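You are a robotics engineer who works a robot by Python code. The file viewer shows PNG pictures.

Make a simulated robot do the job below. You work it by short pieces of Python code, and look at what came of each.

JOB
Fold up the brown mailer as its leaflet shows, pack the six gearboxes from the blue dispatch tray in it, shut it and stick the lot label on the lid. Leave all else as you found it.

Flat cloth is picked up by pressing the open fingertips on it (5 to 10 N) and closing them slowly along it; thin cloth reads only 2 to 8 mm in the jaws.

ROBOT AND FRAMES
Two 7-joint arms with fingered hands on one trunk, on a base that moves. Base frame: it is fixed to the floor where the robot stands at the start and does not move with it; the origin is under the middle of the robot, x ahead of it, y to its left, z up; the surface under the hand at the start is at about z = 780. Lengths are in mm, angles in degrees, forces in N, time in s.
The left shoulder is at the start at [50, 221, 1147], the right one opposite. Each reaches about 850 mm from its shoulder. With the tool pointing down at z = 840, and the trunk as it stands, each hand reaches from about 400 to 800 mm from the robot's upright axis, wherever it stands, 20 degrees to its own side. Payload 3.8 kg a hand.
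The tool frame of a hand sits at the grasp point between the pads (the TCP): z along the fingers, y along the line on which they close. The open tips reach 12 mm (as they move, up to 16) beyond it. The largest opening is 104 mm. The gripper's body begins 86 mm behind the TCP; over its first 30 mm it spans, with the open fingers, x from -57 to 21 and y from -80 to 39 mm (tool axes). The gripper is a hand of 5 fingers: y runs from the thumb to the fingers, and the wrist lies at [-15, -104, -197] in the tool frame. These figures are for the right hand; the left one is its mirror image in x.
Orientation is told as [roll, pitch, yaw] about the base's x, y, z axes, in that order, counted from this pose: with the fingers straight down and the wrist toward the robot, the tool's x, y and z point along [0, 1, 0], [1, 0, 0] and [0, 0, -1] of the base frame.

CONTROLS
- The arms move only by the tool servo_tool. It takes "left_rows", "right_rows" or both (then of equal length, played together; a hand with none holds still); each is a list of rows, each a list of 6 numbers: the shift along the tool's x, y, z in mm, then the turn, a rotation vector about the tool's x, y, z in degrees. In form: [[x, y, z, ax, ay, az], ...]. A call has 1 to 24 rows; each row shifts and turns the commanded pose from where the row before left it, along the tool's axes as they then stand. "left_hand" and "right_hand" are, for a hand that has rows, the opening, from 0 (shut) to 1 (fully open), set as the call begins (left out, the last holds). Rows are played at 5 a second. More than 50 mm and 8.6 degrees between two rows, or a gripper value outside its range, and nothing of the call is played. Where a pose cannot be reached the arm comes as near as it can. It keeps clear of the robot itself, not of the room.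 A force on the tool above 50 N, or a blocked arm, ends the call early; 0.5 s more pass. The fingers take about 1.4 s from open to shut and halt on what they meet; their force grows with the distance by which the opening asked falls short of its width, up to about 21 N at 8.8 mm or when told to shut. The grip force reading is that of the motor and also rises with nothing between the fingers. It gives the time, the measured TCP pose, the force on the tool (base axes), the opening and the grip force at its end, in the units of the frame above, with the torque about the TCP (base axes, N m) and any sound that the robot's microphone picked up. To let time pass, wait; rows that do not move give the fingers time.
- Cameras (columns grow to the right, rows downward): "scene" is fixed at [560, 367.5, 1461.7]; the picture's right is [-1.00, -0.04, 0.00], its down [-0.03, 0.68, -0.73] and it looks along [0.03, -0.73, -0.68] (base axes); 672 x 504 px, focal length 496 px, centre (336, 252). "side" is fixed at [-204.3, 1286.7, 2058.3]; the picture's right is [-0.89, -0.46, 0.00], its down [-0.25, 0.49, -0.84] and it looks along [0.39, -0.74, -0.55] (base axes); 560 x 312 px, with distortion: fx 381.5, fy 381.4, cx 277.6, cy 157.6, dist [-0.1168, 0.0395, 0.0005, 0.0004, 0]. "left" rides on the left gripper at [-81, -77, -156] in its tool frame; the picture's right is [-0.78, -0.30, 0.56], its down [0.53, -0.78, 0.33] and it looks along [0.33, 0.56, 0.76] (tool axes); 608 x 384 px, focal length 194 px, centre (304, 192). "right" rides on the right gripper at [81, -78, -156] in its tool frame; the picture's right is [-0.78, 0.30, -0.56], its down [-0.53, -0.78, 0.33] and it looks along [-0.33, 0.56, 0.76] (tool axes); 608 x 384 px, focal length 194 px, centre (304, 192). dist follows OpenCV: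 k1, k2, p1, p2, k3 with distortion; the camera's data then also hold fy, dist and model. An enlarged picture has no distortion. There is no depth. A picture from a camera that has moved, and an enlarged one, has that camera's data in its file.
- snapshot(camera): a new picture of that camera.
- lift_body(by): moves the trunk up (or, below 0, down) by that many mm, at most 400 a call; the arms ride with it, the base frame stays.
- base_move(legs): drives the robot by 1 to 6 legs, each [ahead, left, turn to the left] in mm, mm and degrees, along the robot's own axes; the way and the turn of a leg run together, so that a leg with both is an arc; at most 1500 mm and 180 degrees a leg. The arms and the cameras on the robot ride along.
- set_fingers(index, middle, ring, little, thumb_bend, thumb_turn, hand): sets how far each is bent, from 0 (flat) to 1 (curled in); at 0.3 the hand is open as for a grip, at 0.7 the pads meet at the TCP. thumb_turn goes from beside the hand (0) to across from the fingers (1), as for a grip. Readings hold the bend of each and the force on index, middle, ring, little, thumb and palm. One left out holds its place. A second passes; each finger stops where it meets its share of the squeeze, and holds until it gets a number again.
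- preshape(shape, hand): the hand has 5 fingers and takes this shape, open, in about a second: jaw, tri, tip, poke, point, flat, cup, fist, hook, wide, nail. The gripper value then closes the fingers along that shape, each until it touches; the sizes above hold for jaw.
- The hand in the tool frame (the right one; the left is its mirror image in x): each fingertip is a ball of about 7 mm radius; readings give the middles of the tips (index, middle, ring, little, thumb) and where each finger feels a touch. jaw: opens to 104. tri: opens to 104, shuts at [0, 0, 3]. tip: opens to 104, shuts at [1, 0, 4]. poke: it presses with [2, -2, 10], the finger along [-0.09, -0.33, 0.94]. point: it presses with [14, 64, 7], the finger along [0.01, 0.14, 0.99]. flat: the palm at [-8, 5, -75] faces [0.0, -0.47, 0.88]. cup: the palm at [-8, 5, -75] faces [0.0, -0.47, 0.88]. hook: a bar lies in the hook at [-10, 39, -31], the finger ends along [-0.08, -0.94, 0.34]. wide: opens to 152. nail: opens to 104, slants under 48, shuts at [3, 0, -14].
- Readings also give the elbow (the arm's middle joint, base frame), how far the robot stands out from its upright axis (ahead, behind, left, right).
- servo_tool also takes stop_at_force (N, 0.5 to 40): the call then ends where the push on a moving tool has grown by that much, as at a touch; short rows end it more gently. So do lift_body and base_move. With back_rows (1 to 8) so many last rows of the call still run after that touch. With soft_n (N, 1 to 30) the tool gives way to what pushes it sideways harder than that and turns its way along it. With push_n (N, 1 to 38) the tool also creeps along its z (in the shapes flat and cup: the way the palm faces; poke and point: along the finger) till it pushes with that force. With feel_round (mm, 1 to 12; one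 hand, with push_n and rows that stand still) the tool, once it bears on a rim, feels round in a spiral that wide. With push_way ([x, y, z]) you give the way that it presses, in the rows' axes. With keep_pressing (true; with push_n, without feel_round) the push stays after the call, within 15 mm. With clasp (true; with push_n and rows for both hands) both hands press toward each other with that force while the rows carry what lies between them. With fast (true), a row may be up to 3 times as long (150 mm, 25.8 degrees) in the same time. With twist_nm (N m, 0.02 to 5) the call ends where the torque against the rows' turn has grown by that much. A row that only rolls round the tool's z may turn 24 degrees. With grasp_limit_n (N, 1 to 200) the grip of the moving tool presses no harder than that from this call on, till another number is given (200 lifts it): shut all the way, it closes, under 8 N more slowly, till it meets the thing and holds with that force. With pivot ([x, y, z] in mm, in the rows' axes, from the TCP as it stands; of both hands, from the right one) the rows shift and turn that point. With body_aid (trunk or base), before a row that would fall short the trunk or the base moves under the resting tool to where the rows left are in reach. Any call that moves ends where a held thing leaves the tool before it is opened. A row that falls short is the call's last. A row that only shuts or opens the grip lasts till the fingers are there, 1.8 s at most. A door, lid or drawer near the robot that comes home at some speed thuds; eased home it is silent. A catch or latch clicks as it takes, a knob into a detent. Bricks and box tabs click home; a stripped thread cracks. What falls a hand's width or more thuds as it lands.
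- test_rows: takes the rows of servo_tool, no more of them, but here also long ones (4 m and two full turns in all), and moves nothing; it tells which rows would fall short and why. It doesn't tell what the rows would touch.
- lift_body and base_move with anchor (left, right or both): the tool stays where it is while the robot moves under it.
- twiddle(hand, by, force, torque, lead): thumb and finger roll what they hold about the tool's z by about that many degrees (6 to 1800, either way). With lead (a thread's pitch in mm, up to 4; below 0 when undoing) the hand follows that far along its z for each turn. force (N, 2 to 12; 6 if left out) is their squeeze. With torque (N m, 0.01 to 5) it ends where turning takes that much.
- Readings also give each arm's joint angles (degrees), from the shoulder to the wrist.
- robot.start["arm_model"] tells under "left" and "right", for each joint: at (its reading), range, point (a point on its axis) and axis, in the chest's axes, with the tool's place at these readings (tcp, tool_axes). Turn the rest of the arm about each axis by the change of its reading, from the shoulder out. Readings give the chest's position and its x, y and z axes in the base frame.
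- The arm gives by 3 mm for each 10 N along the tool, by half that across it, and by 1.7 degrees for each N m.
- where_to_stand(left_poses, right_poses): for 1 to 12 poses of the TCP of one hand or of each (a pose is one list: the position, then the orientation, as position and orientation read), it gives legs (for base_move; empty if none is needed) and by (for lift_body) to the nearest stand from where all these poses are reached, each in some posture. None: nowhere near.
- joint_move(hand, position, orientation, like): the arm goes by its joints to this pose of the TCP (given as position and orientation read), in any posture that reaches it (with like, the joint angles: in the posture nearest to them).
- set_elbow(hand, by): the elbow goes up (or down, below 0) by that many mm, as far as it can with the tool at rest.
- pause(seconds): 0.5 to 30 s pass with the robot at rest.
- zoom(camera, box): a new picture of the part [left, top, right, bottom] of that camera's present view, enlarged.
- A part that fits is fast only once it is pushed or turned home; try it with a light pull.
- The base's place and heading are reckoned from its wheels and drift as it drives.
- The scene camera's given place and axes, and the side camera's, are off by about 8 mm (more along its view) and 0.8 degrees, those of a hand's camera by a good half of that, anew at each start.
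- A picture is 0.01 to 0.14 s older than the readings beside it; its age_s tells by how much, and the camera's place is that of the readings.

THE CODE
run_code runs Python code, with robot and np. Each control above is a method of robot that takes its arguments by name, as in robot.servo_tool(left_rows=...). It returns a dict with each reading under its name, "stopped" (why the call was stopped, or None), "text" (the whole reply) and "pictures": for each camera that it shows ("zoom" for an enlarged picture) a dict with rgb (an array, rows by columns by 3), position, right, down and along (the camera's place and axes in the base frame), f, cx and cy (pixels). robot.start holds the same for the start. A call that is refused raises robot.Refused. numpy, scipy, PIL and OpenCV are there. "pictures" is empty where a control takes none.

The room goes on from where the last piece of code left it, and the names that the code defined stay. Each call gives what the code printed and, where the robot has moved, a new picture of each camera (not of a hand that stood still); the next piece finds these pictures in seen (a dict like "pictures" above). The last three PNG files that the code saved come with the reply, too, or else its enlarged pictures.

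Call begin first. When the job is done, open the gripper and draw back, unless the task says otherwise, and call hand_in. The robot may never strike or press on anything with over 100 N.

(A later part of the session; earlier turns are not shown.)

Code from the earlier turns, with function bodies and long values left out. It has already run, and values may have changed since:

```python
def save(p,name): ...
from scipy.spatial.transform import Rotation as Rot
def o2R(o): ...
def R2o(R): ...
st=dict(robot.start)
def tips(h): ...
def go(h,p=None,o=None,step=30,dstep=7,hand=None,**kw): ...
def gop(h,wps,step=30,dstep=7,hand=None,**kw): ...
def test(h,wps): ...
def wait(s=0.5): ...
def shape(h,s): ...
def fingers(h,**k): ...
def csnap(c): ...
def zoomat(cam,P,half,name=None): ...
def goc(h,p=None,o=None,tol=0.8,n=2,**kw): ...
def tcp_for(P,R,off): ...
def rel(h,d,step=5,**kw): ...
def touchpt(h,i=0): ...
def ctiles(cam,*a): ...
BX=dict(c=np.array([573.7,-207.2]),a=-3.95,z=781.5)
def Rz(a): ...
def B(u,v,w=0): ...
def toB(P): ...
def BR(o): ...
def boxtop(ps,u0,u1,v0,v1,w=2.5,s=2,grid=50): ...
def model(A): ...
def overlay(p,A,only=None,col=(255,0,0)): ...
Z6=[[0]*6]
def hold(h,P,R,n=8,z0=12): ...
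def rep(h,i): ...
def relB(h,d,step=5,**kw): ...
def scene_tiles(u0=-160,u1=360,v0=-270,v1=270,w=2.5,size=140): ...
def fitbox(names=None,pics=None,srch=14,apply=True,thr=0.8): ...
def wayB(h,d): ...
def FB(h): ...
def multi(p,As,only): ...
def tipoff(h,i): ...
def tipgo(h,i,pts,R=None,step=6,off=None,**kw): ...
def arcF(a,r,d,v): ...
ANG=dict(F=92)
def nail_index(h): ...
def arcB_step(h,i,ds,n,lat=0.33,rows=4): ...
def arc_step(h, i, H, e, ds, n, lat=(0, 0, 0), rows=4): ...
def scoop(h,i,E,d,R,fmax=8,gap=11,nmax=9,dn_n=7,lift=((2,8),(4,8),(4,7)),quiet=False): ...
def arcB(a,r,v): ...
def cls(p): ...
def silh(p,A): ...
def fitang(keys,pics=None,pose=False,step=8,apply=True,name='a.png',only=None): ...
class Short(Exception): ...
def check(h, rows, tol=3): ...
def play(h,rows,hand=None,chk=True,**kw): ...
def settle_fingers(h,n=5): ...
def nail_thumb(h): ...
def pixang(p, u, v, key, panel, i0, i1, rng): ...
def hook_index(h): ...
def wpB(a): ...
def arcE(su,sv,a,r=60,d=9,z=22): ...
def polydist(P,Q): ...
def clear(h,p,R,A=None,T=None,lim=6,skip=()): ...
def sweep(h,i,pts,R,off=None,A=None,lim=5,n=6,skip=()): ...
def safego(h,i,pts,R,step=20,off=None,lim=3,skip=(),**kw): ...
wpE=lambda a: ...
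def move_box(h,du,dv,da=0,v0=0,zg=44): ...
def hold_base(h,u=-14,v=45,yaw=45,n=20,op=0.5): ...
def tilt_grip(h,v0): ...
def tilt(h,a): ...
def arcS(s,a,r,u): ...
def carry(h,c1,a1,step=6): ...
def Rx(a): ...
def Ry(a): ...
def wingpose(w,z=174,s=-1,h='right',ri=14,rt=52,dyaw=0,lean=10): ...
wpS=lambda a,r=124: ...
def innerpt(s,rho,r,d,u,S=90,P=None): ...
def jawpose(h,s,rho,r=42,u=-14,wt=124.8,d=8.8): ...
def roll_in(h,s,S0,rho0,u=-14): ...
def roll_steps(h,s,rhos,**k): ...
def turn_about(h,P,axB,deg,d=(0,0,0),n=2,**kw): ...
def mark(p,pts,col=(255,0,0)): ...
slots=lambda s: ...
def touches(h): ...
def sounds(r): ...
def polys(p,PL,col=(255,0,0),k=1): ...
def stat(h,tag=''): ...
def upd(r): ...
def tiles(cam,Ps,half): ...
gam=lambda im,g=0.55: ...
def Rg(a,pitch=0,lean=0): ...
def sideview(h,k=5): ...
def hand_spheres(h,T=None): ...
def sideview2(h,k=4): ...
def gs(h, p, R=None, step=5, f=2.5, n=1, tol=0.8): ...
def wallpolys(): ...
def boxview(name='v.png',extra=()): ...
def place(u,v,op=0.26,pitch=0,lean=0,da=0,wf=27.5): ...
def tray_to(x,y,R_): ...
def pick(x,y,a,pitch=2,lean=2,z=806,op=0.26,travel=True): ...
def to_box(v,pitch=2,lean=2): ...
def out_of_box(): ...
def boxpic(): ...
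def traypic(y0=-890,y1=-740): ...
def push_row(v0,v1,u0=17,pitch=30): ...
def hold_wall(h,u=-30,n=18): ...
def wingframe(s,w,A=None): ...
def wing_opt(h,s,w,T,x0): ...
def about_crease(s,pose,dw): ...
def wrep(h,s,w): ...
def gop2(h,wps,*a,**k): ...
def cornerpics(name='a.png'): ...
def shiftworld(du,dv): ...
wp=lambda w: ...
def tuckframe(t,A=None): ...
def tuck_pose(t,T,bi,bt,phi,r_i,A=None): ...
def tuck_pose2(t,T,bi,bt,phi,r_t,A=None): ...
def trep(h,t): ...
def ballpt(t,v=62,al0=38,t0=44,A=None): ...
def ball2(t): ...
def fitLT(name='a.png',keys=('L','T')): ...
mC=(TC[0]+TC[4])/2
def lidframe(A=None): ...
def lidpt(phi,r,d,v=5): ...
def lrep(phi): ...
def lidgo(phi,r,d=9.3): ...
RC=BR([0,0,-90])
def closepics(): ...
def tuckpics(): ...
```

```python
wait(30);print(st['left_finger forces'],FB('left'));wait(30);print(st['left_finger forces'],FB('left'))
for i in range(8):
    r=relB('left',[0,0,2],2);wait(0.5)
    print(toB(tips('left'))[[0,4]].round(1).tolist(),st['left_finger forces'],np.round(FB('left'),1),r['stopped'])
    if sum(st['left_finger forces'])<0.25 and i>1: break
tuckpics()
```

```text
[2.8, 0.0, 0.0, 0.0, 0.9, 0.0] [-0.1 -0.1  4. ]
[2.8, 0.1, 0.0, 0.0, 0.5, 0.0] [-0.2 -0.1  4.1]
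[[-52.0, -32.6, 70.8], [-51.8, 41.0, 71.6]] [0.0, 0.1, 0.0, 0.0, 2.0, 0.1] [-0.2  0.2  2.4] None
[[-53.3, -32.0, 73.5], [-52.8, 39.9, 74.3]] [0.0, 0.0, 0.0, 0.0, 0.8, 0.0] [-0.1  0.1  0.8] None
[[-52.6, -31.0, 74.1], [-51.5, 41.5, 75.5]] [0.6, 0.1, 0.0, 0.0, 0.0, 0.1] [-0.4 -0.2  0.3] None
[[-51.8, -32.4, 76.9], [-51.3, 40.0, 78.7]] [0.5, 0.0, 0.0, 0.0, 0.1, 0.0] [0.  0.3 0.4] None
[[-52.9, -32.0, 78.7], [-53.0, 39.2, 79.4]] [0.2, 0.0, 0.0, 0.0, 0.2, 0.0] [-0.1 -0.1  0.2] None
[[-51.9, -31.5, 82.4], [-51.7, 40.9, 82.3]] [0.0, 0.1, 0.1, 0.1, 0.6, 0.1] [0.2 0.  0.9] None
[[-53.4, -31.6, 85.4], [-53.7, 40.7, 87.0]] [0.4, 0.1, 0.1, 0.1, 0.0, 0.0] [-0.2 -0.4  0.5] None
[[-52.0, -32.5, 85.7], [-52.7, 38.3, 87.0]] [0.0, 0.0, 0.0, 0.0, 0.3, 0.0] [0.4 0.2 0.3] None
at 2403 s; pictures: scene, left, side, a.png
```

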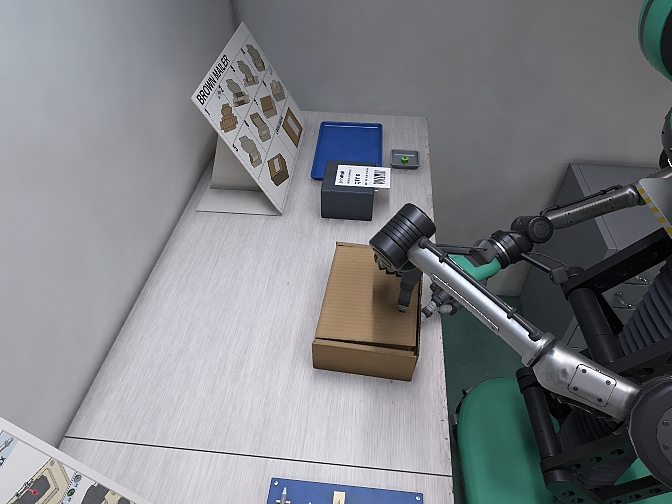

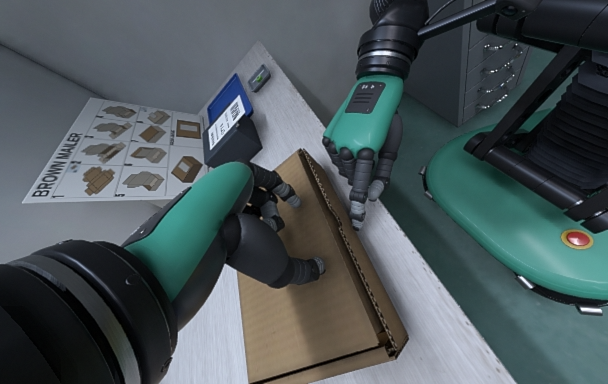

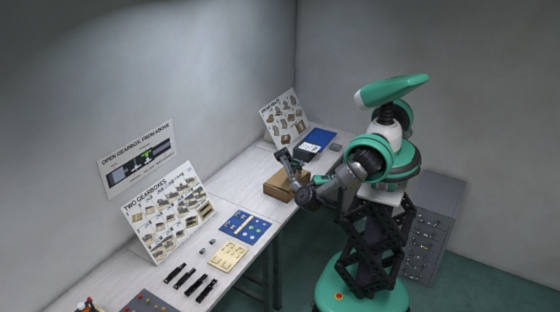

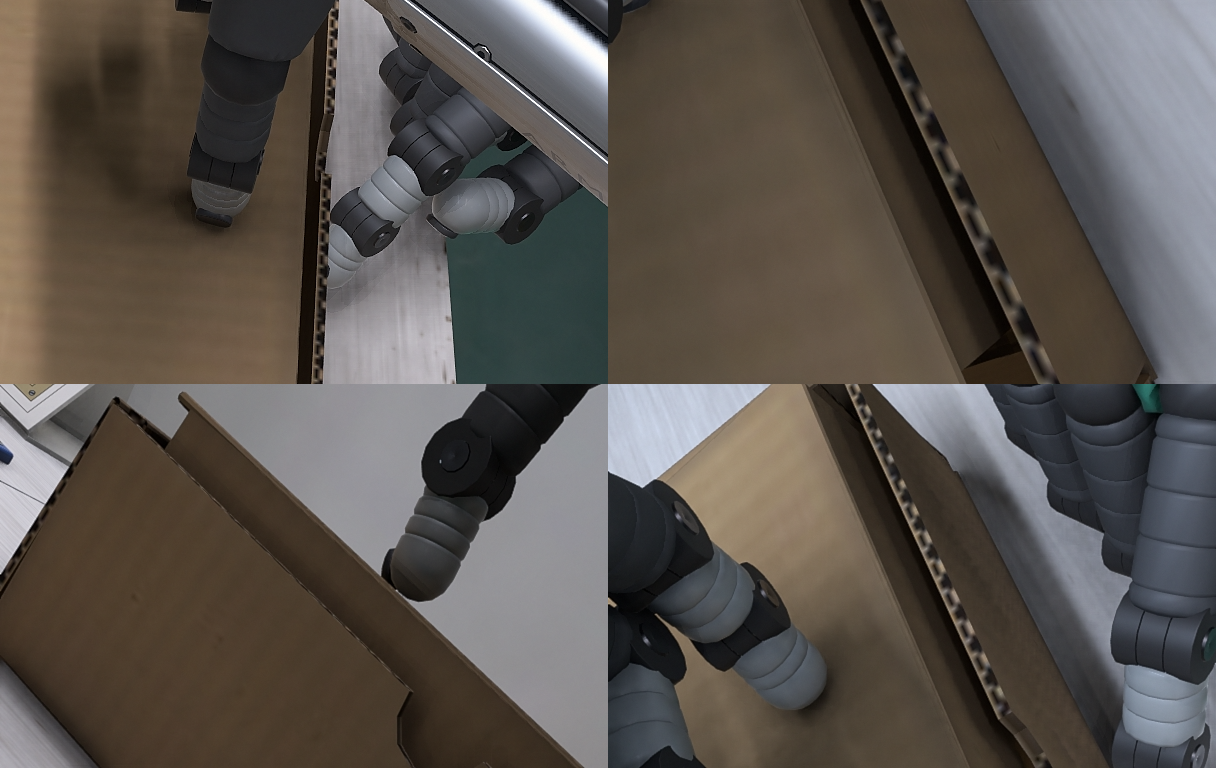

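```python
lidgo(0.5,131);go('left',lidpt(-0.7,131,9.3)-RC@mC,RC,step=2,stop_at_force=4)
def fmeas(n=6):
    a=[];b=[]
    for i in range(n):
        wait(0.5);ff=st['left_finger forces'];a.append(ff[0]+ff[4]);b.append(FB('left')[2])
    return round(np.mean(a),2),round(np.mean(b),2)
print(toB(tips('left'))[[0,4]].round(1).tolist(),fmeas())
for i in range(5):
    wait(30);print(st['time_s'],fmeas())
save(csnap('left')['rgb'],'a.png')
```

```text
phi 0.5 [0.0, 0.0, 0.0, 0.0, 0.7, 0.0] [0.4 0.1 1. ] [[-52.0, -32.0, 76.0], [-52.0, 40.0, 76.0]]
[[-51.2, -32.1, 75.4], [-50.9, 40.2, 76.7]] (np.float64(0.6), np.float64(0.42))
2438.2 (np.float64(0.57), np.float64(0.52))
2471.3 (np.float64(0.57), np.float64(0.45))
2504.3 (np.float64(0.62), np.float64(0.69))
2537.4 (np.float64(0.72), np.float64(0.49))
2570.5 (np.float64(0.62), np.float64(0.75))
at 2574 s; pictures: scene, left, side, a.png
```

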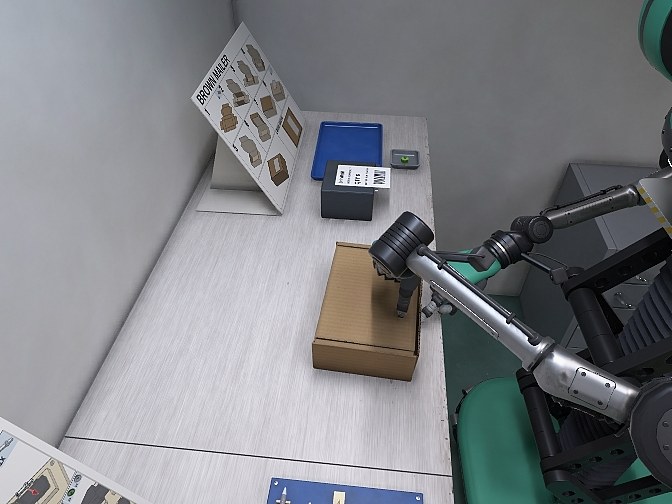

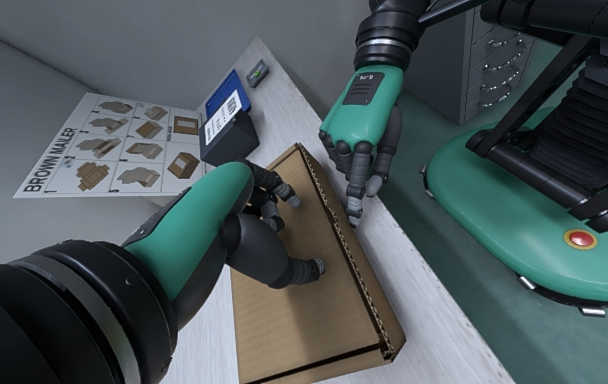

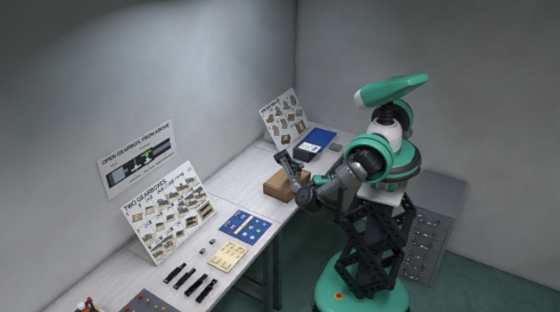

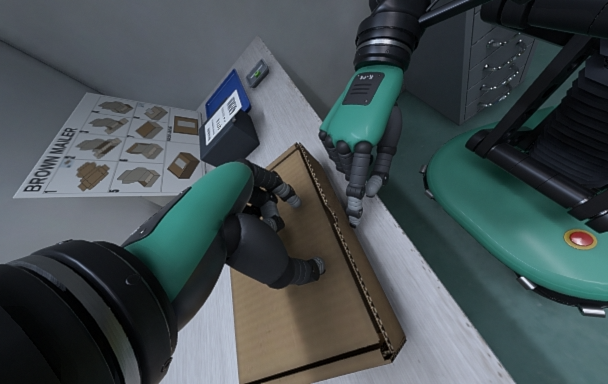

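```python
for ph in (3,6,9,12,15,20):
    lidgo(ph,131)
relB('left',[-20,30,30],10)
relB('right',[-15,0,6],5)
ANG.update(B=90,L=81)
A=fitang(['B','L','T'],[zoomat('scene',B(0,0,60),90),zoomat('left',B(-10,20,70),150),zoomat('right',B(-20,20,70),110)],pose=False,step=2,apply=True,name='b.png')
print('phi',180-ANG['B']-ANG['L'])
save(np.hstack([zoomat('scene',B(0,110,60),56)['rgb'][60:444,32:640],zoomat('left',B(0,110,60),90)['rgb']]),'a.png')
```

```text
phi 3 [0.8, 0.1, 0.0, 0.0, 0.0, 0.1] [0.  0.5 1.5] [[-51.0, -32.0, 81.0], [-52.0, 41.0, 83.0]]
phi 6 [0.0, 0.1, 0.0, 0.0, 0.2, 0.0] [-0.2  0.2  0.7] [[-49.0, -32.0, 90.0], [-49.0, 41.0, 91.0]]
phi 9 [0.2, 0.0, 0.0, 0.1, 0.1, 0.0] [ 0.  -0.9  0.1] [[-47.0, -32.0, 94.0], [-47.0, 41.0, 95.0]]
phi 12 [0.1, 0.0, 0.0, 0.0, 0.1, 0.0] [0.8 0.2 0.5] [[-46.0, -31.0, 103.0], [-46.0, 41.0, 104.0]]
phi 15 [0.1, 0.0, 0.0, 0.0, 0.0, 0.0] [ 0.4 -0.5 -0.2] [[-46.0, -35.0, 108.0], [-46.0, 38.0, 109.0]]
phi 20 [0.0, 0.0, 0.0, 0.0, 0.0, 0.0] [-0.3 -0.2 -0.3] [[-40.0, -31.0, 119.0], [-40.0, 41.0, 119.0]]
fitang {'B': 91.8, 'L': 74.2, 'T': 98.8} [ 518.6 -207.3] -7.5 cost 5651
phi 14.049999999999969
at 2582 s; pictures: scene, right, left, side, b.png, a.png
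```

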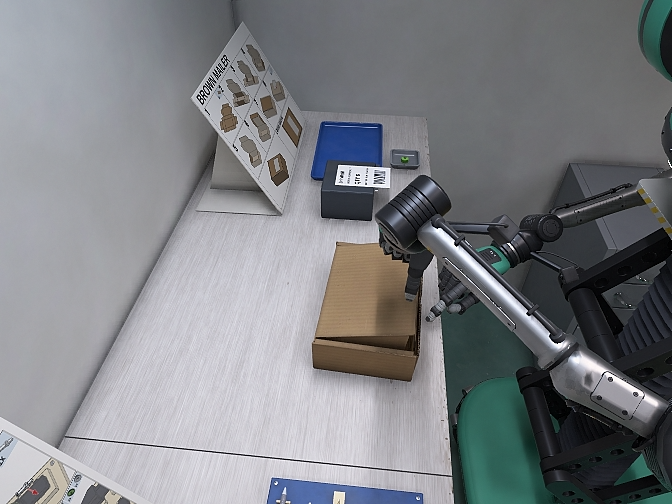

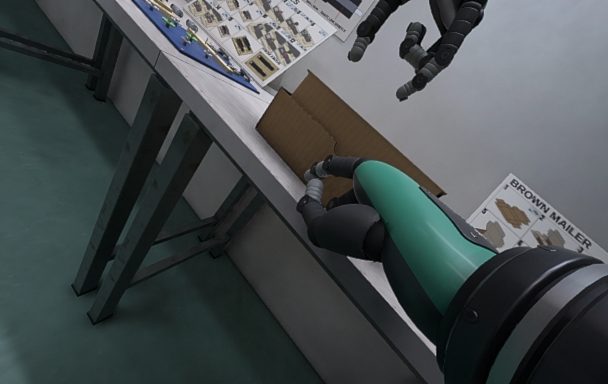

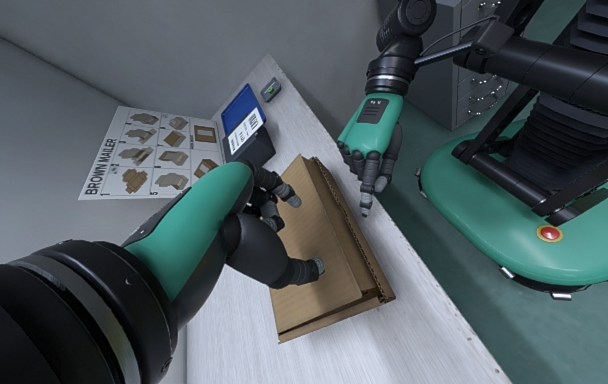

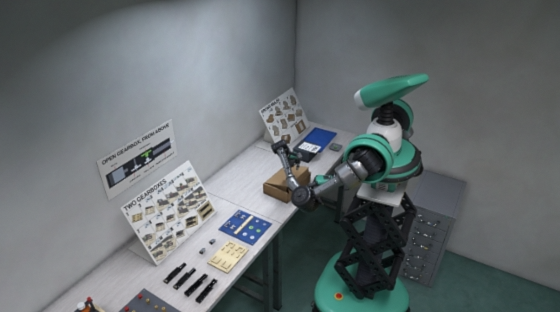

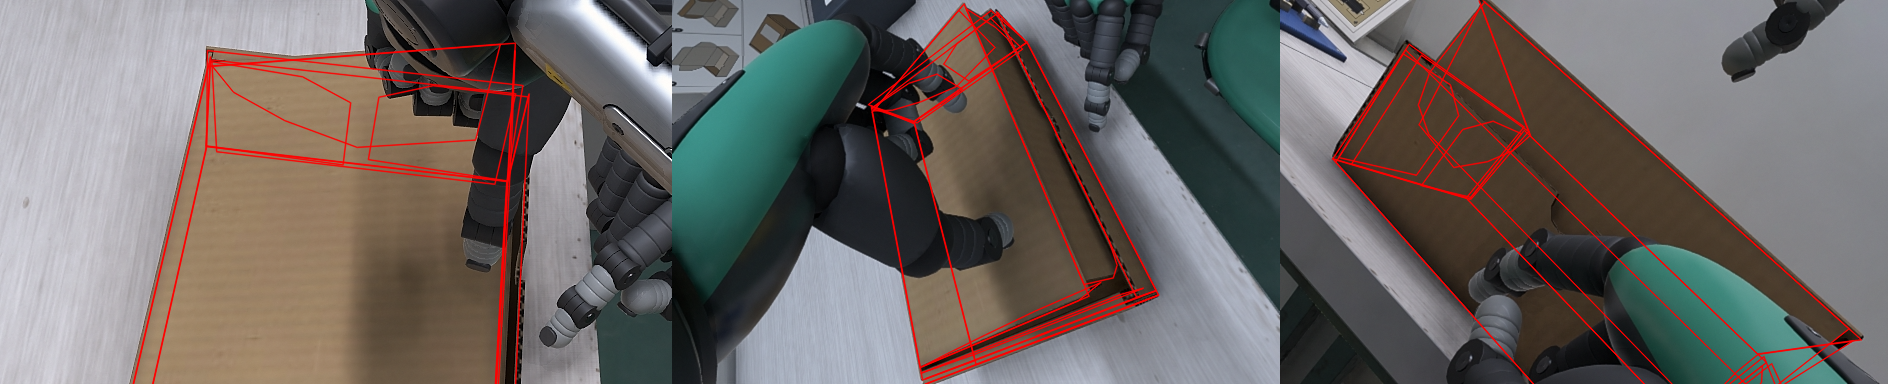

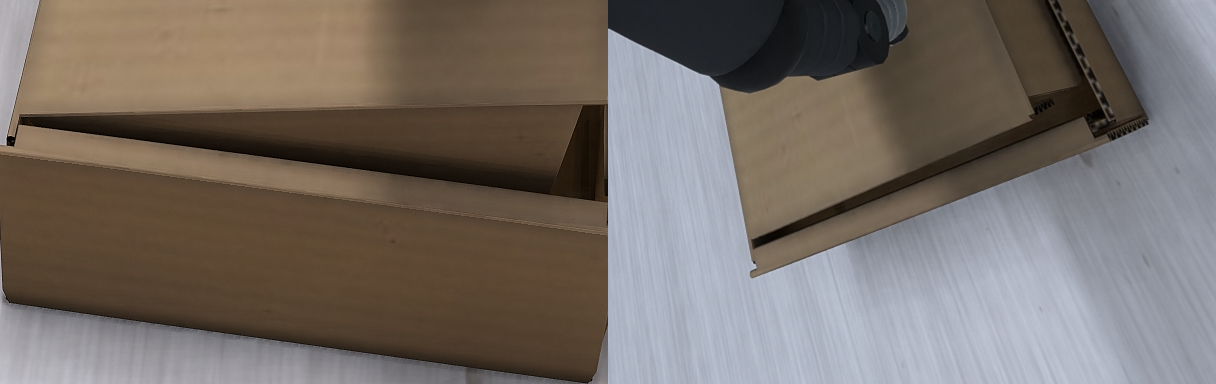

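```python
ANG.update(B=91,L=75,T=99)
gop('left',[(B(-30,150,190),BR([0,0,-90]))],25)
shape('left','jaw');play('left',Z6*4,hand=0.8);wait(0.5)
print(np.array(st['left_fingertips']))
def RH(t): return Rz(BX['a'])@Rx(-t)@o2R([0,0,-90])
mH=(tipoff('left',0)+tipoff('left',1)+tipoff('left',2))/3
for t in (10,15,20,25,30):
    R=RH(t);p=tcp_for(B(-30,114.5,77),R,mH)
    print(t,np.round(R[:,2],2),toB(p+np.array(st['left_fingertips'])@R.T).round(0).tolist())
    for ph in (14,30,60): print('   ',ph,clear('left',p,R,dict(ANG,L=89-ph),lim=5,skip=('Sl','Il','EFl','EBl')))
    print(test('left',[(p,R)])[:60])
save(csnap('left')['rgb'],'a.png')
```

```text
[[ -6.2  47.8   3.9]
 [ 11.3  49.3   3.6]
 [ 27.1  49.3  -0.1]
 [ 42.1  47.8 -15.2]
 [  0.1 -49.4   2.8]]
10 [-0.  -0.2 -1. ] [[-47.0, 115.0, 75.0], [-29.0, 114.0, 76.0], [-14.0, 114.0, 80.0], [1.0, 119.0, 94.0], [-41.0, 211.0, 60.0]]
    14 index/L:3 index_tip/L:3 middle/L:-6 middle_tip/L:-6 ring/L:-0 ring_tip/L:-1 index/Wl:2 index_tip/Wl:2 middle/Wl:-8 middle_tip/Wl:-8 ring/Wl:-0 ring_tip/Wl:-1
    30 middle/L:-1 ring/L:2 middle/Wl:-4 middle_tip/Wl:-4 ring/Wl:-0 ring_tip/Wl:-0
    60 middle/Wl:5
every row is in reach
left fingertips at the last pose, as n
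15 [-0.  -0.3 -1. ] [[-47.0, 115.0, 75.0], [-29.0, 114.0, 76.0], [-14.0, 115.0, 80.0], [1.0, 120.0, 94.0], [-41.0, 209.0, 51.0]]
    14 index/L:4 index_tip/L:4 middle/L:-6 middle_tip/L:-6 ring/L:1 ring_tip/L:-0 index/Wl:3 index_tip/Wl:3 middle/Wl:-6 middle_tip/Wl:-6 ring/Wl:1 ring_tip/Wl:-0
    30 middle/L:1 middle/Wl:-3 middle_tip/Wl:-3 ring/Wl:1 ring_tip/Wl:1
    60 
every row is in reach
left fingertips at the last pose, as n
20 [-0.  -0.3 -0.9] [[-47.0, 115.0, 75.0], [-29.0, 114.0, 76.0], [-14.0, 115.0, 80.0], [1.0, 121.0, 93.0], [-41.0, 207.0, 43.0]]
    14 middle/L:-5 middle_tip/L:-5 ring/L:2 ring_tip/L:1 index/Wl:5 index_tip/Wl:4 middle/Wl:-5 middle_tip/Wl:-5 ring/Wl:2 ring_tip/Wl:1
    30 middle/L:4 middle/Wl:-2 middle_tip/Wl:-2 ring/Wl:3 ring_tip/Wl:3
    60 
every row is in reach
left fingertips at the last pose, as n
25 [-0.1 -0.4 -0.9] [[-47.0, 115.0, 75.0], [-29.0, 114.0, 76.0], [-14.0, 115.0, 80.0], [1.0, 123.0, 93.0], [-41.0, 203.0, 35.0]]
    14 middle/L:-4 middle_tip/L:-4 ring/L:4 ring_tip/L:2 index_tip/Wl:3 middle/Wl:-4 middle_tip/Wl:-4 ring/Wl:4 ring_tip/Wl:2
    30 middle/Wl:-0 middle_tip/Wl:-0 ring/Wl:4 ring_tip/Wl:4
    60 
every row is in reach
left fingertips at the last pose, as n
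30 [-0.1 -0.5 -0.9] [[-47.0, 115.0, 75.0], [-29.0, 114.0, 76.0], [-14.0, 115.0, 79.0], [1.0, 124.0, 92.0], [-41.0, 199.0, 28.0]]
    14 middle/L:-3 middle_tip/L:-3 ring/L:5 ring_tip/L:3 index_tip/Wl:3 middle/Wl:-3 middle_tip/Wl:-3 ring/Wl:5 ring_tip/Wl:2
    30 middle/Wl:1 middle_tip/Wl:1
    60 
every row is in reach
left fingertips at the last pose, as n
at 2587 s; pictures: scene, left, side, a.png
```

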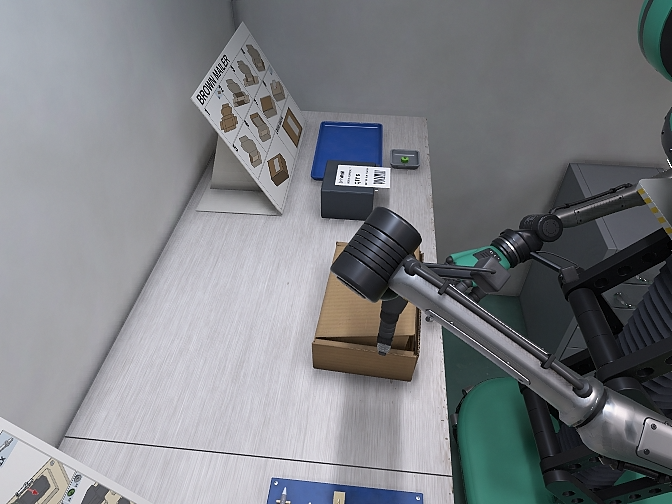

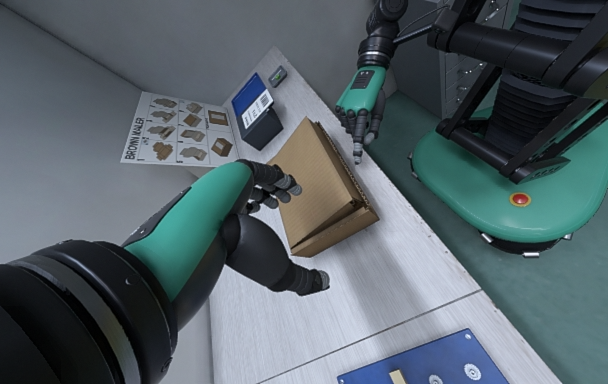

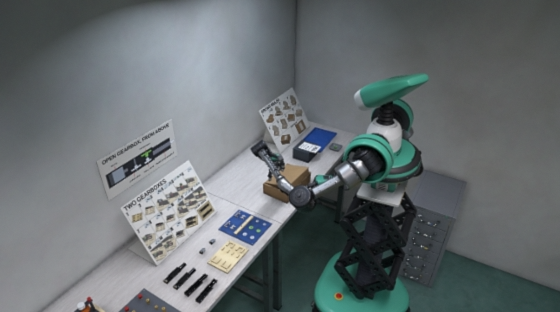

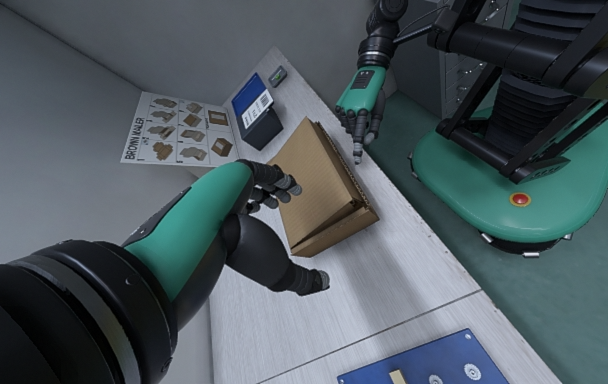

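```python
fingers('left',index=0.2,middle=0.22,ring=0.2,little=0.3,thumb_bend=0.55);wait(0.5)
print(np.array(st['left_fingertips']))
mH=(tipoff('left',0)+tipoff('left',1))/2
for t in (10,15,20,25):
    R=RH(t);p=tcp_for(B(-35,114.5,77),R,mH)
    print(t,np.round(R[:,2],2),toB(p+np.array(st['left_fingertips'])@R.T).round(0).tolist())
    for ph in (14,30): print('   ',ph,clear('left',p,R,dict(ANG,L=89-ph),lim=5,skip=('Sl','Il','EFl','EBl')))
    print(test('left',[(p,R)])[:24])
# right hand: horizontal jaw poses
for yw in (0,15,30):
  for (q,pit) in (((-45,0,165),-95),((-55,0,185),-65),((-60,0,190),-40)):
    R=BR([0,pit,yw]);print(yw,q,pit,test('right',[(B(*q),R)])[:230].replace('\n',' '))
save(csnap('left')['rgb'],'a.png')
```

```text
[[ -6.2  70.3  -2.2]
 [ 11.7  72.8   1.3]
 [ 29.1  73.7  -4.9]
 [ 42.3  53.8 -16.7]
 [ -2.4 -28.    3.5]]
10 [-0.  -0.2 -1. ] [[-44.0, 116.0, 79.0], [-26.0, 113.0, 75.0], [-9.0, 113.0, 82.0], [5.0, 135.0, 90.0], [-40.0, 212.0, 56.0]]
    14 middle/L:-0 middle_tip/L:0 ring_tip/L:1 index_tip/Wl:4 middle/Wl:-0 middle_tip/Wl:0 ring_tip/Wl:-0
    30 middle/Wl:4 middle_tip/Wl:4 ring_tip/Wl:3
every row is in reach
le
15 [-0.  -0.3 -1. ] [[-44.0, 116.0, 78.0], [-26.0, 113.0, 76.0], [-9.0, 114.0, 82.0], [5.0, 136.0, 88.0], [-40.0, 210.0, 47.0]]
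    14 middle/L:1 middle_tip/L:1 ring_tip/L:1 index_tip/Wl:4 middle/Wl:1 middle_tip/Wl:1 ring_tip/Wl:0
    30 middle/Wl:5 middle_tip/Wl:4 ring_tip/Wl:3
every row is in reach
le
20 [-0.  -0.3 -0.9] [[-44.0, 116.0, 78.0], [-26.0, 113.0, 76.0], [-9.0, 114.0, 82.0], [5.0, 137.0, 86.0], [-40.0, 207.0, 39.0]]
    14 middle/L:2 middle_tip/L:3 ring_tip/L:2 index_tip/Wl:4 middle/Wl:2 middle_tip/Wl:1 ring_tip/Wl:1
    30 middle_tip/Wl:4 ring_tip/Wl:4
every row is in reach
le
25 [-0.1 -0.4 -0.9] [[-44.0, 116.0, 78.0], [-26.0, 113.0, 76.0], [-9.0, 114.0, 82.0], [5.0, 137.0, 84.0], [-40.0, 203.0, 31.0]]
    14 middle/L:4 middle_tip/L:4 ring_tip/L:2 index_tip/Wl:4 middle/Wl:4 middle_tip/Wl:0 ring_tip/Wl:1
    30 middle_tip/Wl:4 ring_tip/Wl:4
every row is in reach
le
0 (-45, 0, 165) -95 every row is in reach right fingertips at the last pose, as now bent (base frame): [[470.0, -189.0, 1006.0], [417.0, -206.0, 932.0], [409.0, -219.0, 929.0], [403.0, -232.0, 929.0], [446.0, -183.0, 973.0]]
0 (-55, 0, 185) -65 every row is in reach right fingertips at the last pose, as now bent (base frame): [[492.0, -192.0, 1020.0], [408.0, -205.0, 982.0], [400.0, -218.0, 982.0], [395.0, -231.0, 984.0], [455.0, -184.0, 1004.0]]
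0 (-60, 0, 190) -40 every row is in reach right fingertips at the last pose, as now bent (base frame): [[508.0, -194.0, 1009.0], [416.0, -206.0, 1009.0], [408.0, -219.0, 1011.0], [404.0, -232.0, 1014.0], [467.0, -186.0, 1010.0]]
15 (-45, 0, 165) -95 every row is in reach right fingertips at the last pose, as now bent (base frame): [[467.0, -190.0, 1006.0], [419.0, -221.0, 932.0], [415.0, -236.0, 929.0], [413.0, -249.0, 929.0], [442.0, -191.0, 973.0]]
15 (-55, 0, 185) -65 every row is in reach right fingertips at the last pose, as now bent (base frame): [[488.0, -185.0, 1020.0], [411.0, -219.0, 982.0], [406.0, -234.0, 982.0], [404.0, -248.0, 984.0], [450.0, -187.0, 1004.0]]
15 (-60, 0, 190) -40 every row is in reach right fingertips at the last pose, as now bent (base frame): [[504.0, -181.0, 1009.0], [419.0, -217.0, 1009.0], [414.0, -232.0, 1011.0], [414.0, -245.0, 1014.0], [463.0, -184.0, 1010.0]]
30 (-45, 0, 165) -95 every row is in reach right fingertips at the last pose, as now bent (base frame): [[463.0, -193.0, 1006.0], [426.0, -234.0, 932.0], [426.0, -250.0, 929.0], [427.0, -263.0, 929.0], [440.0, -199.0, 973.0]]
30 (-55, 0, 185) -65 every row is in reach right fingertips at the last pose, as now bent (base frame): [[483.0, -179.0, 1020.0], [417.0, -233.0, 982.0], [416.0, -248.0, 982.0], [418.0, -261.0, 984.0], [447.0, -191.0, 1004.0]]
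30 (-60, 0, 190) -40 every row is in reach right fingertips at the last pose, as now bent (base frame): [[497.0, -170.0, 1009.0], [424.0, -227.0, 1009.0], [424.0, -242.0, 1011.0], [426.0, -255.0, 1014.0], [458.0, -183.0, 1010.0]]
at 2589 s; pictures: scene, side, a.png
```

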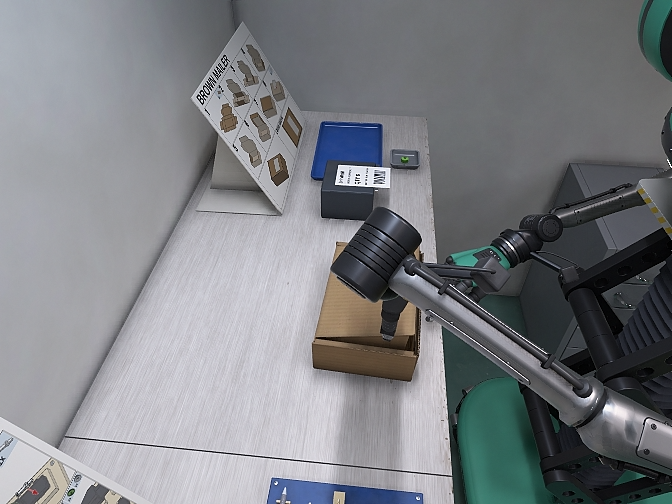

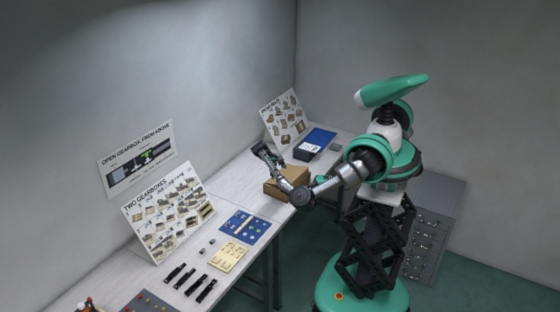

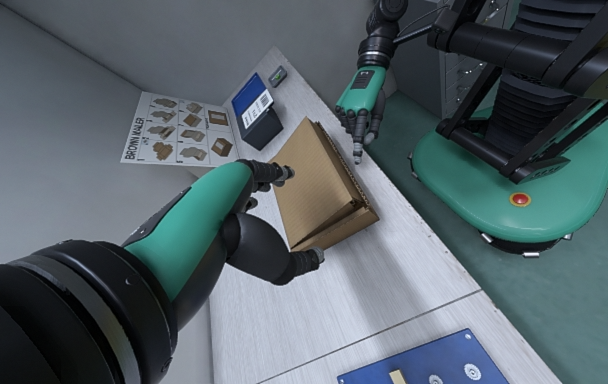

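```python
fingers('left',index=0.22,middle=0.21,ring=0.25);wait(0.5)
mH=(tipoff('left',0)+tipoff('left',1))/2;RHo=RH(20)
p=tcp_for(B(-35,114.5,77),RHo,mH);print(toB(p+np.array(st['left_fingertips'])@RHo.T).round(1).tolist())
print(safego('left',0,[(-35,135,150),(-35,120,110)],RHo,15,mH)['stopped'])
gs('left',tcp_for(B(-35,115,86),RHo,mH),RHo,step=4,f=3,n=2);print(toB(tips('left')).round(1).tolist())
save(np.vstack([np.hstack([polys(zoomat('left',B(-35,110,72),50),wallpolys()),polys(zoomat('scene',B(-35,110,72),56),wallpolys())[60:444,32:640]]),np.hstack([polys(zoomat('right',B(-60,110,72),40),wallpolys()),csnap('left')['rgb']])]),'a.png')
```

```text
[[-43.8, 117.3, 77.8], [-26.2, 111.7, 76.2], [-7.3, 120.2, 75.7], [4.9, 138.2, 87.0], [-39.2, 207.4, 38.6]]
None
[[-42.5, 116.0, 87.1], [-24.0, 109.4, 84.7], [-6.0, 118.8, 85.1], [7.6, 134.5, 96.8], [-37.7, 206.2, 48.1]]
at 2596 s; pictures: scene, left, side, a.png
```

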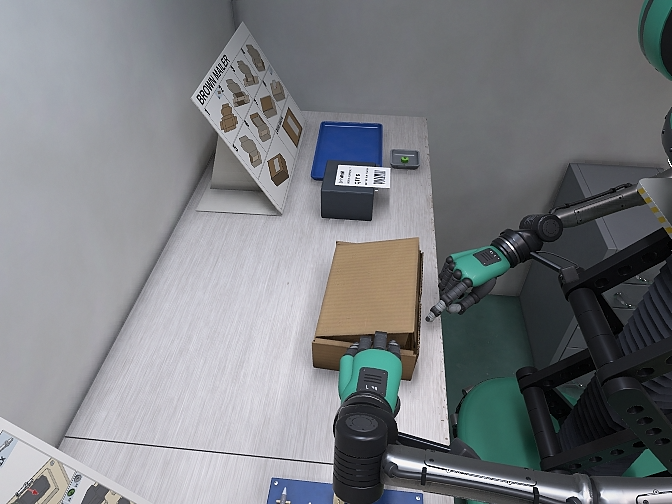

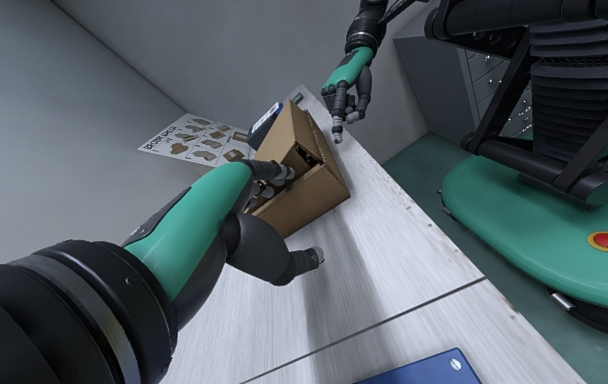

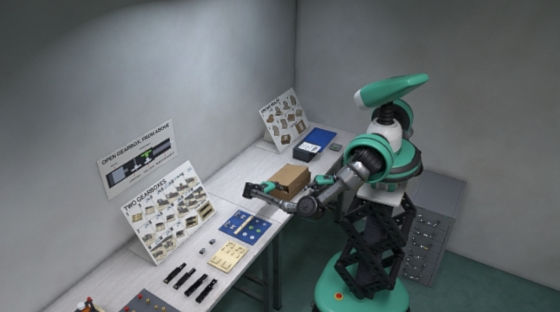

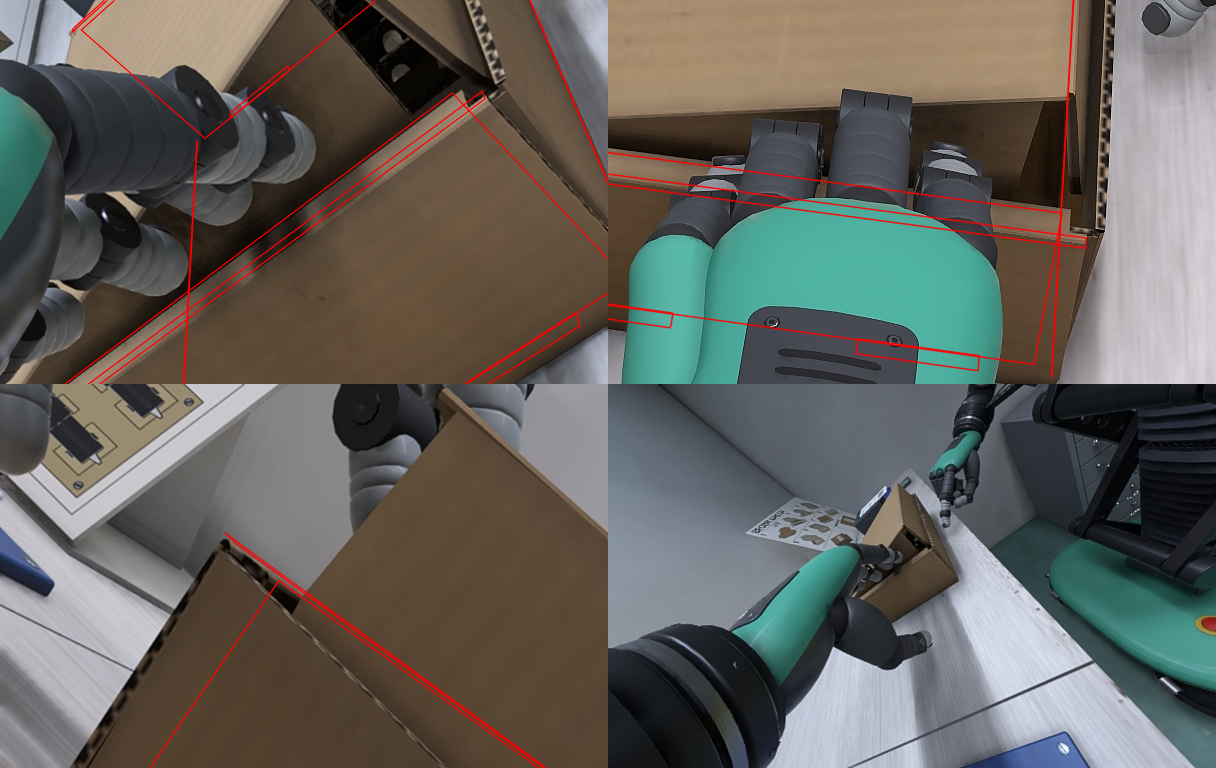

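```python
fingers('left',index=0.22,middle=0.2,ring=0.3,little=0.4);wait(0.5)
T=np.array(st['left_fingertips']);print(T)
mH=(T[0]+T[1])/2
def RH2(t):
    R=RH(t);d=R@(T[1]-T[0]);ub=Rz(BX['a'])@np.array([1.,0,0])
    ax=np.cross(d/np.linalg.norm(d),ub);return Rot.from_rotvec(ax/np.linalg.norm(ax)*np.arcsin(np.linalg.norm(ax))).as_matrix()@R
for t in (20,25,30):
    R=RH2(t);p=tcp_for(B(-25,114.5,76.7),R,mH)
    print(t,R2o(R),toB(p+T@R.T).round(0).tolist())
    for ph in (14,30): print('   ',ph,clear('left',p,R,dict(ANG,L=89-ph),lim=5,skip=('Il','EFl','EBl')))
    print(test('left',[(p,R)])[:24])
save(csnap('left')['rgb'],'a.png')
```

```text
[[ -7.   70.1  -2.6]
 [  9.6  74.8   1.4]
 [ 27.8  60.7  -0.8]
 [ 41.7  45.5 -13.4]
 [ -2.4 -28.    3.5]]
20 [  7.5 -21.  -81. ] [[-34.0, 114.0, 77.0], [-16.0, 114.0, 77.0], [-3.0, 134.0, 76.0], [3.0, 156.0, 84.0], [-54.0, 202.0, 36.0]]
    14 middle/L:5 middle_tip/L:4 index_tip/Wl:2 middle/Wl:5 middle_tip/Wl:2 index_tip/Sl:0 middle_tip/Sl:0
    30 middle_tip/Wl:5 index_tip/Sl:0 middle_tip/Sl:0
every row is in reach
le
25 [  5.9 -25.8 -80.4] [[-34.0, 114.0, 77.0], [-16.0, 114.0, 77.0], [-3.0, 134.0, 74.0], [3.0, 156.0, 80.0], [-54.0, 198.0, 29.0]]
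    14 middle_tip/L:5 index_tip/Wl:2 middle_tip/Wl:2 index_tip/Sl:0 middle_tip/Sl:0
    30 middle_tip/Wl:5 index_tip/Sl:0 middle_tip/Sl:0
every row is in reach
le
30 [  4.2 -30.6 -79.5] [[-34.0, 114.0, 77.0], [-16.0, 114.0, 77.0], [-3.0, 133.0, 73.0], [3.0, 156.0, 77.0], [-54.0, 194.0, 22.0]]
    14 index_tip/Wl:2 middle_tip/Wl:2 index_tip/Sl:0 middle_tip/Sl:0
    30 middle_tip/Wl:5 index_tip/Sl:0 middle_tip/Sl:0
every row is in reach
le
at 2598 s; pictures: scene, side, a.png
```

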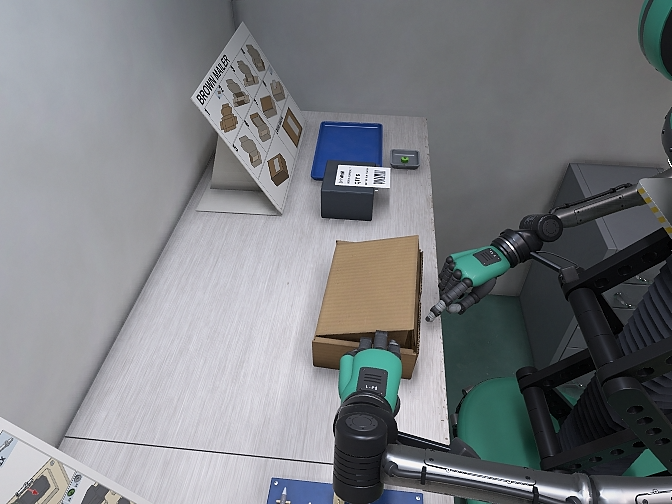

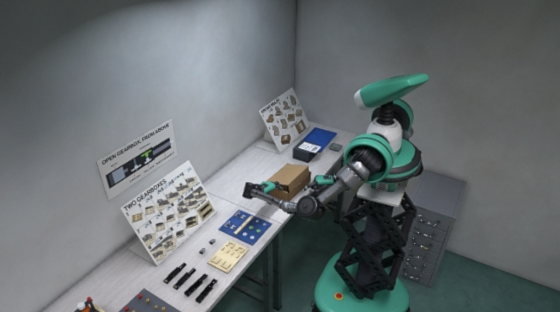

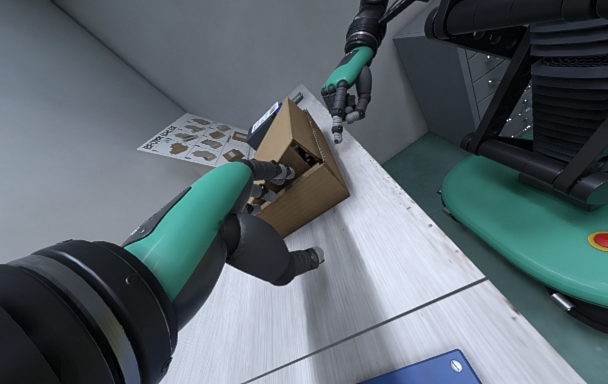

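```python
RHo=RH2(22)
relB('left',[0,15,5],5)
goc('left',tcp_for(B(-25,130,92),RHo,mH),RHo,step=8,n=1)
A=fitang(['B','L','T'],[zoomat('scene',B(0,0,60),100),zoomat('left',B(-10,20,70),110),zoomat('right',B(-20,20,70),110)],pose=True,step=2,apply=True,name='b.png')
save(np.vstack([np.hstack([polys(zoomat('left',B(-35,110,62),50),wallpolys()),polys(zoomat('scene',B(0,110,52),70),wallpolys())[60:444,32:640]]),np.hstack([polys(zoomat('right',B(-60,110,52),50),wallpolys()),polys(zoomat('scene',B(0,-110,72),70),wallpolys())[60:444,32:640]])]),'a.png')
```

```text
fitang {'B': 91.0, 'L': 72.2, 'T': 97.0} [ 518.6 -210.8] -7.33 cost 6950
at 2601 s; pictures: scene, left, side, b.png, a.png
```

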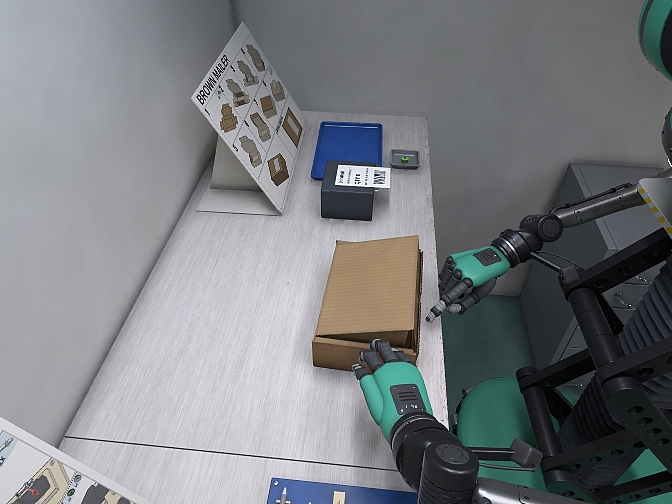

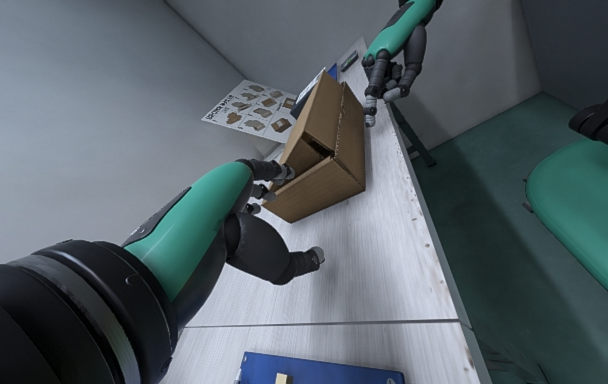

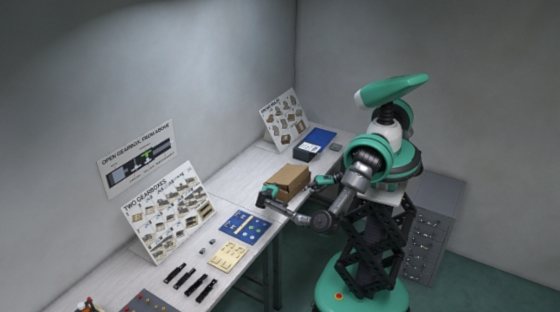

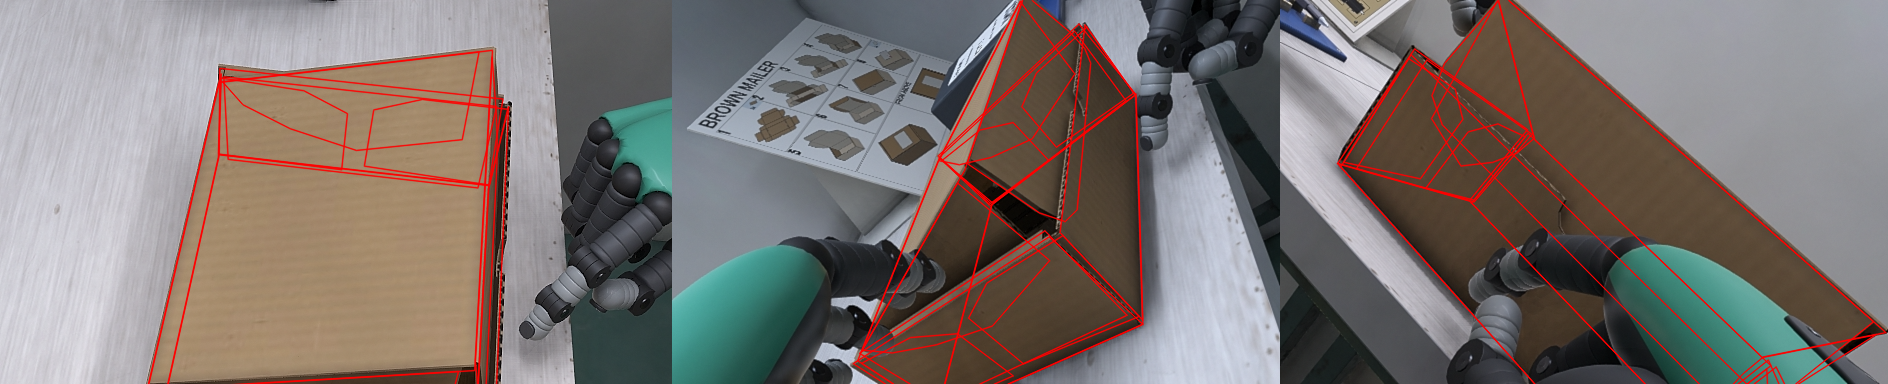

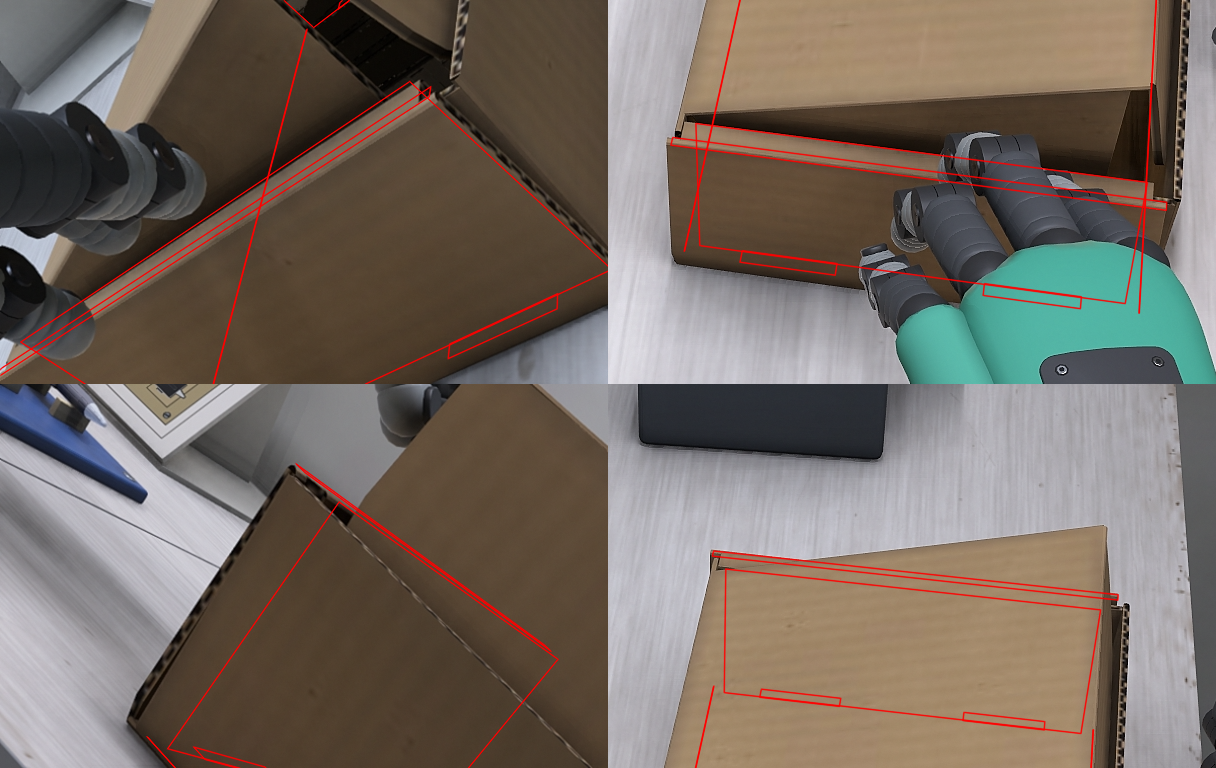

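```python
gs('left',tcp_for(B(-25,119,84),RHo,mH),RHo,step=4,f=3,n=2);print(toB(tips('left')).round(1).tolist())
for i in range(10):
    r=relB('left',[0,0,-1.5],1.5,stop_at_force=3)
    if sum(st['left_finger forces'])>1.5 or r['stopped']: break
rep('left',0);rep('left',1)
save(np.hstack([polys(zoomat('left',B(-35,110,72),40),wallpolys()),csnap('left')['rgb']]),'a.png')
```

```text
[[-34.9, 118.6, 83.8], [-15.5, 118.3, 84.4], [-4.2, 137.6, 82.4], [2.1, 159.7, 89.6], [-54.5, 204.9, 40.7]]
l tip [-35.5 121.3  71.5] touch [-37.1 115.5  68.8] F [-0.4  2.   2.9] ff [2.8, 0.1, 0.0, 0.0, 0.1, 0.0] STOP
l tip [-16.4 118.1  75.5] touch None F [-0.4  2.   2.9] ff [2.8, 0.1, 0.0, 0.0, 0.1, 0.0] STOP
at 2611 s; pictures: scene, left, side, a.png
```

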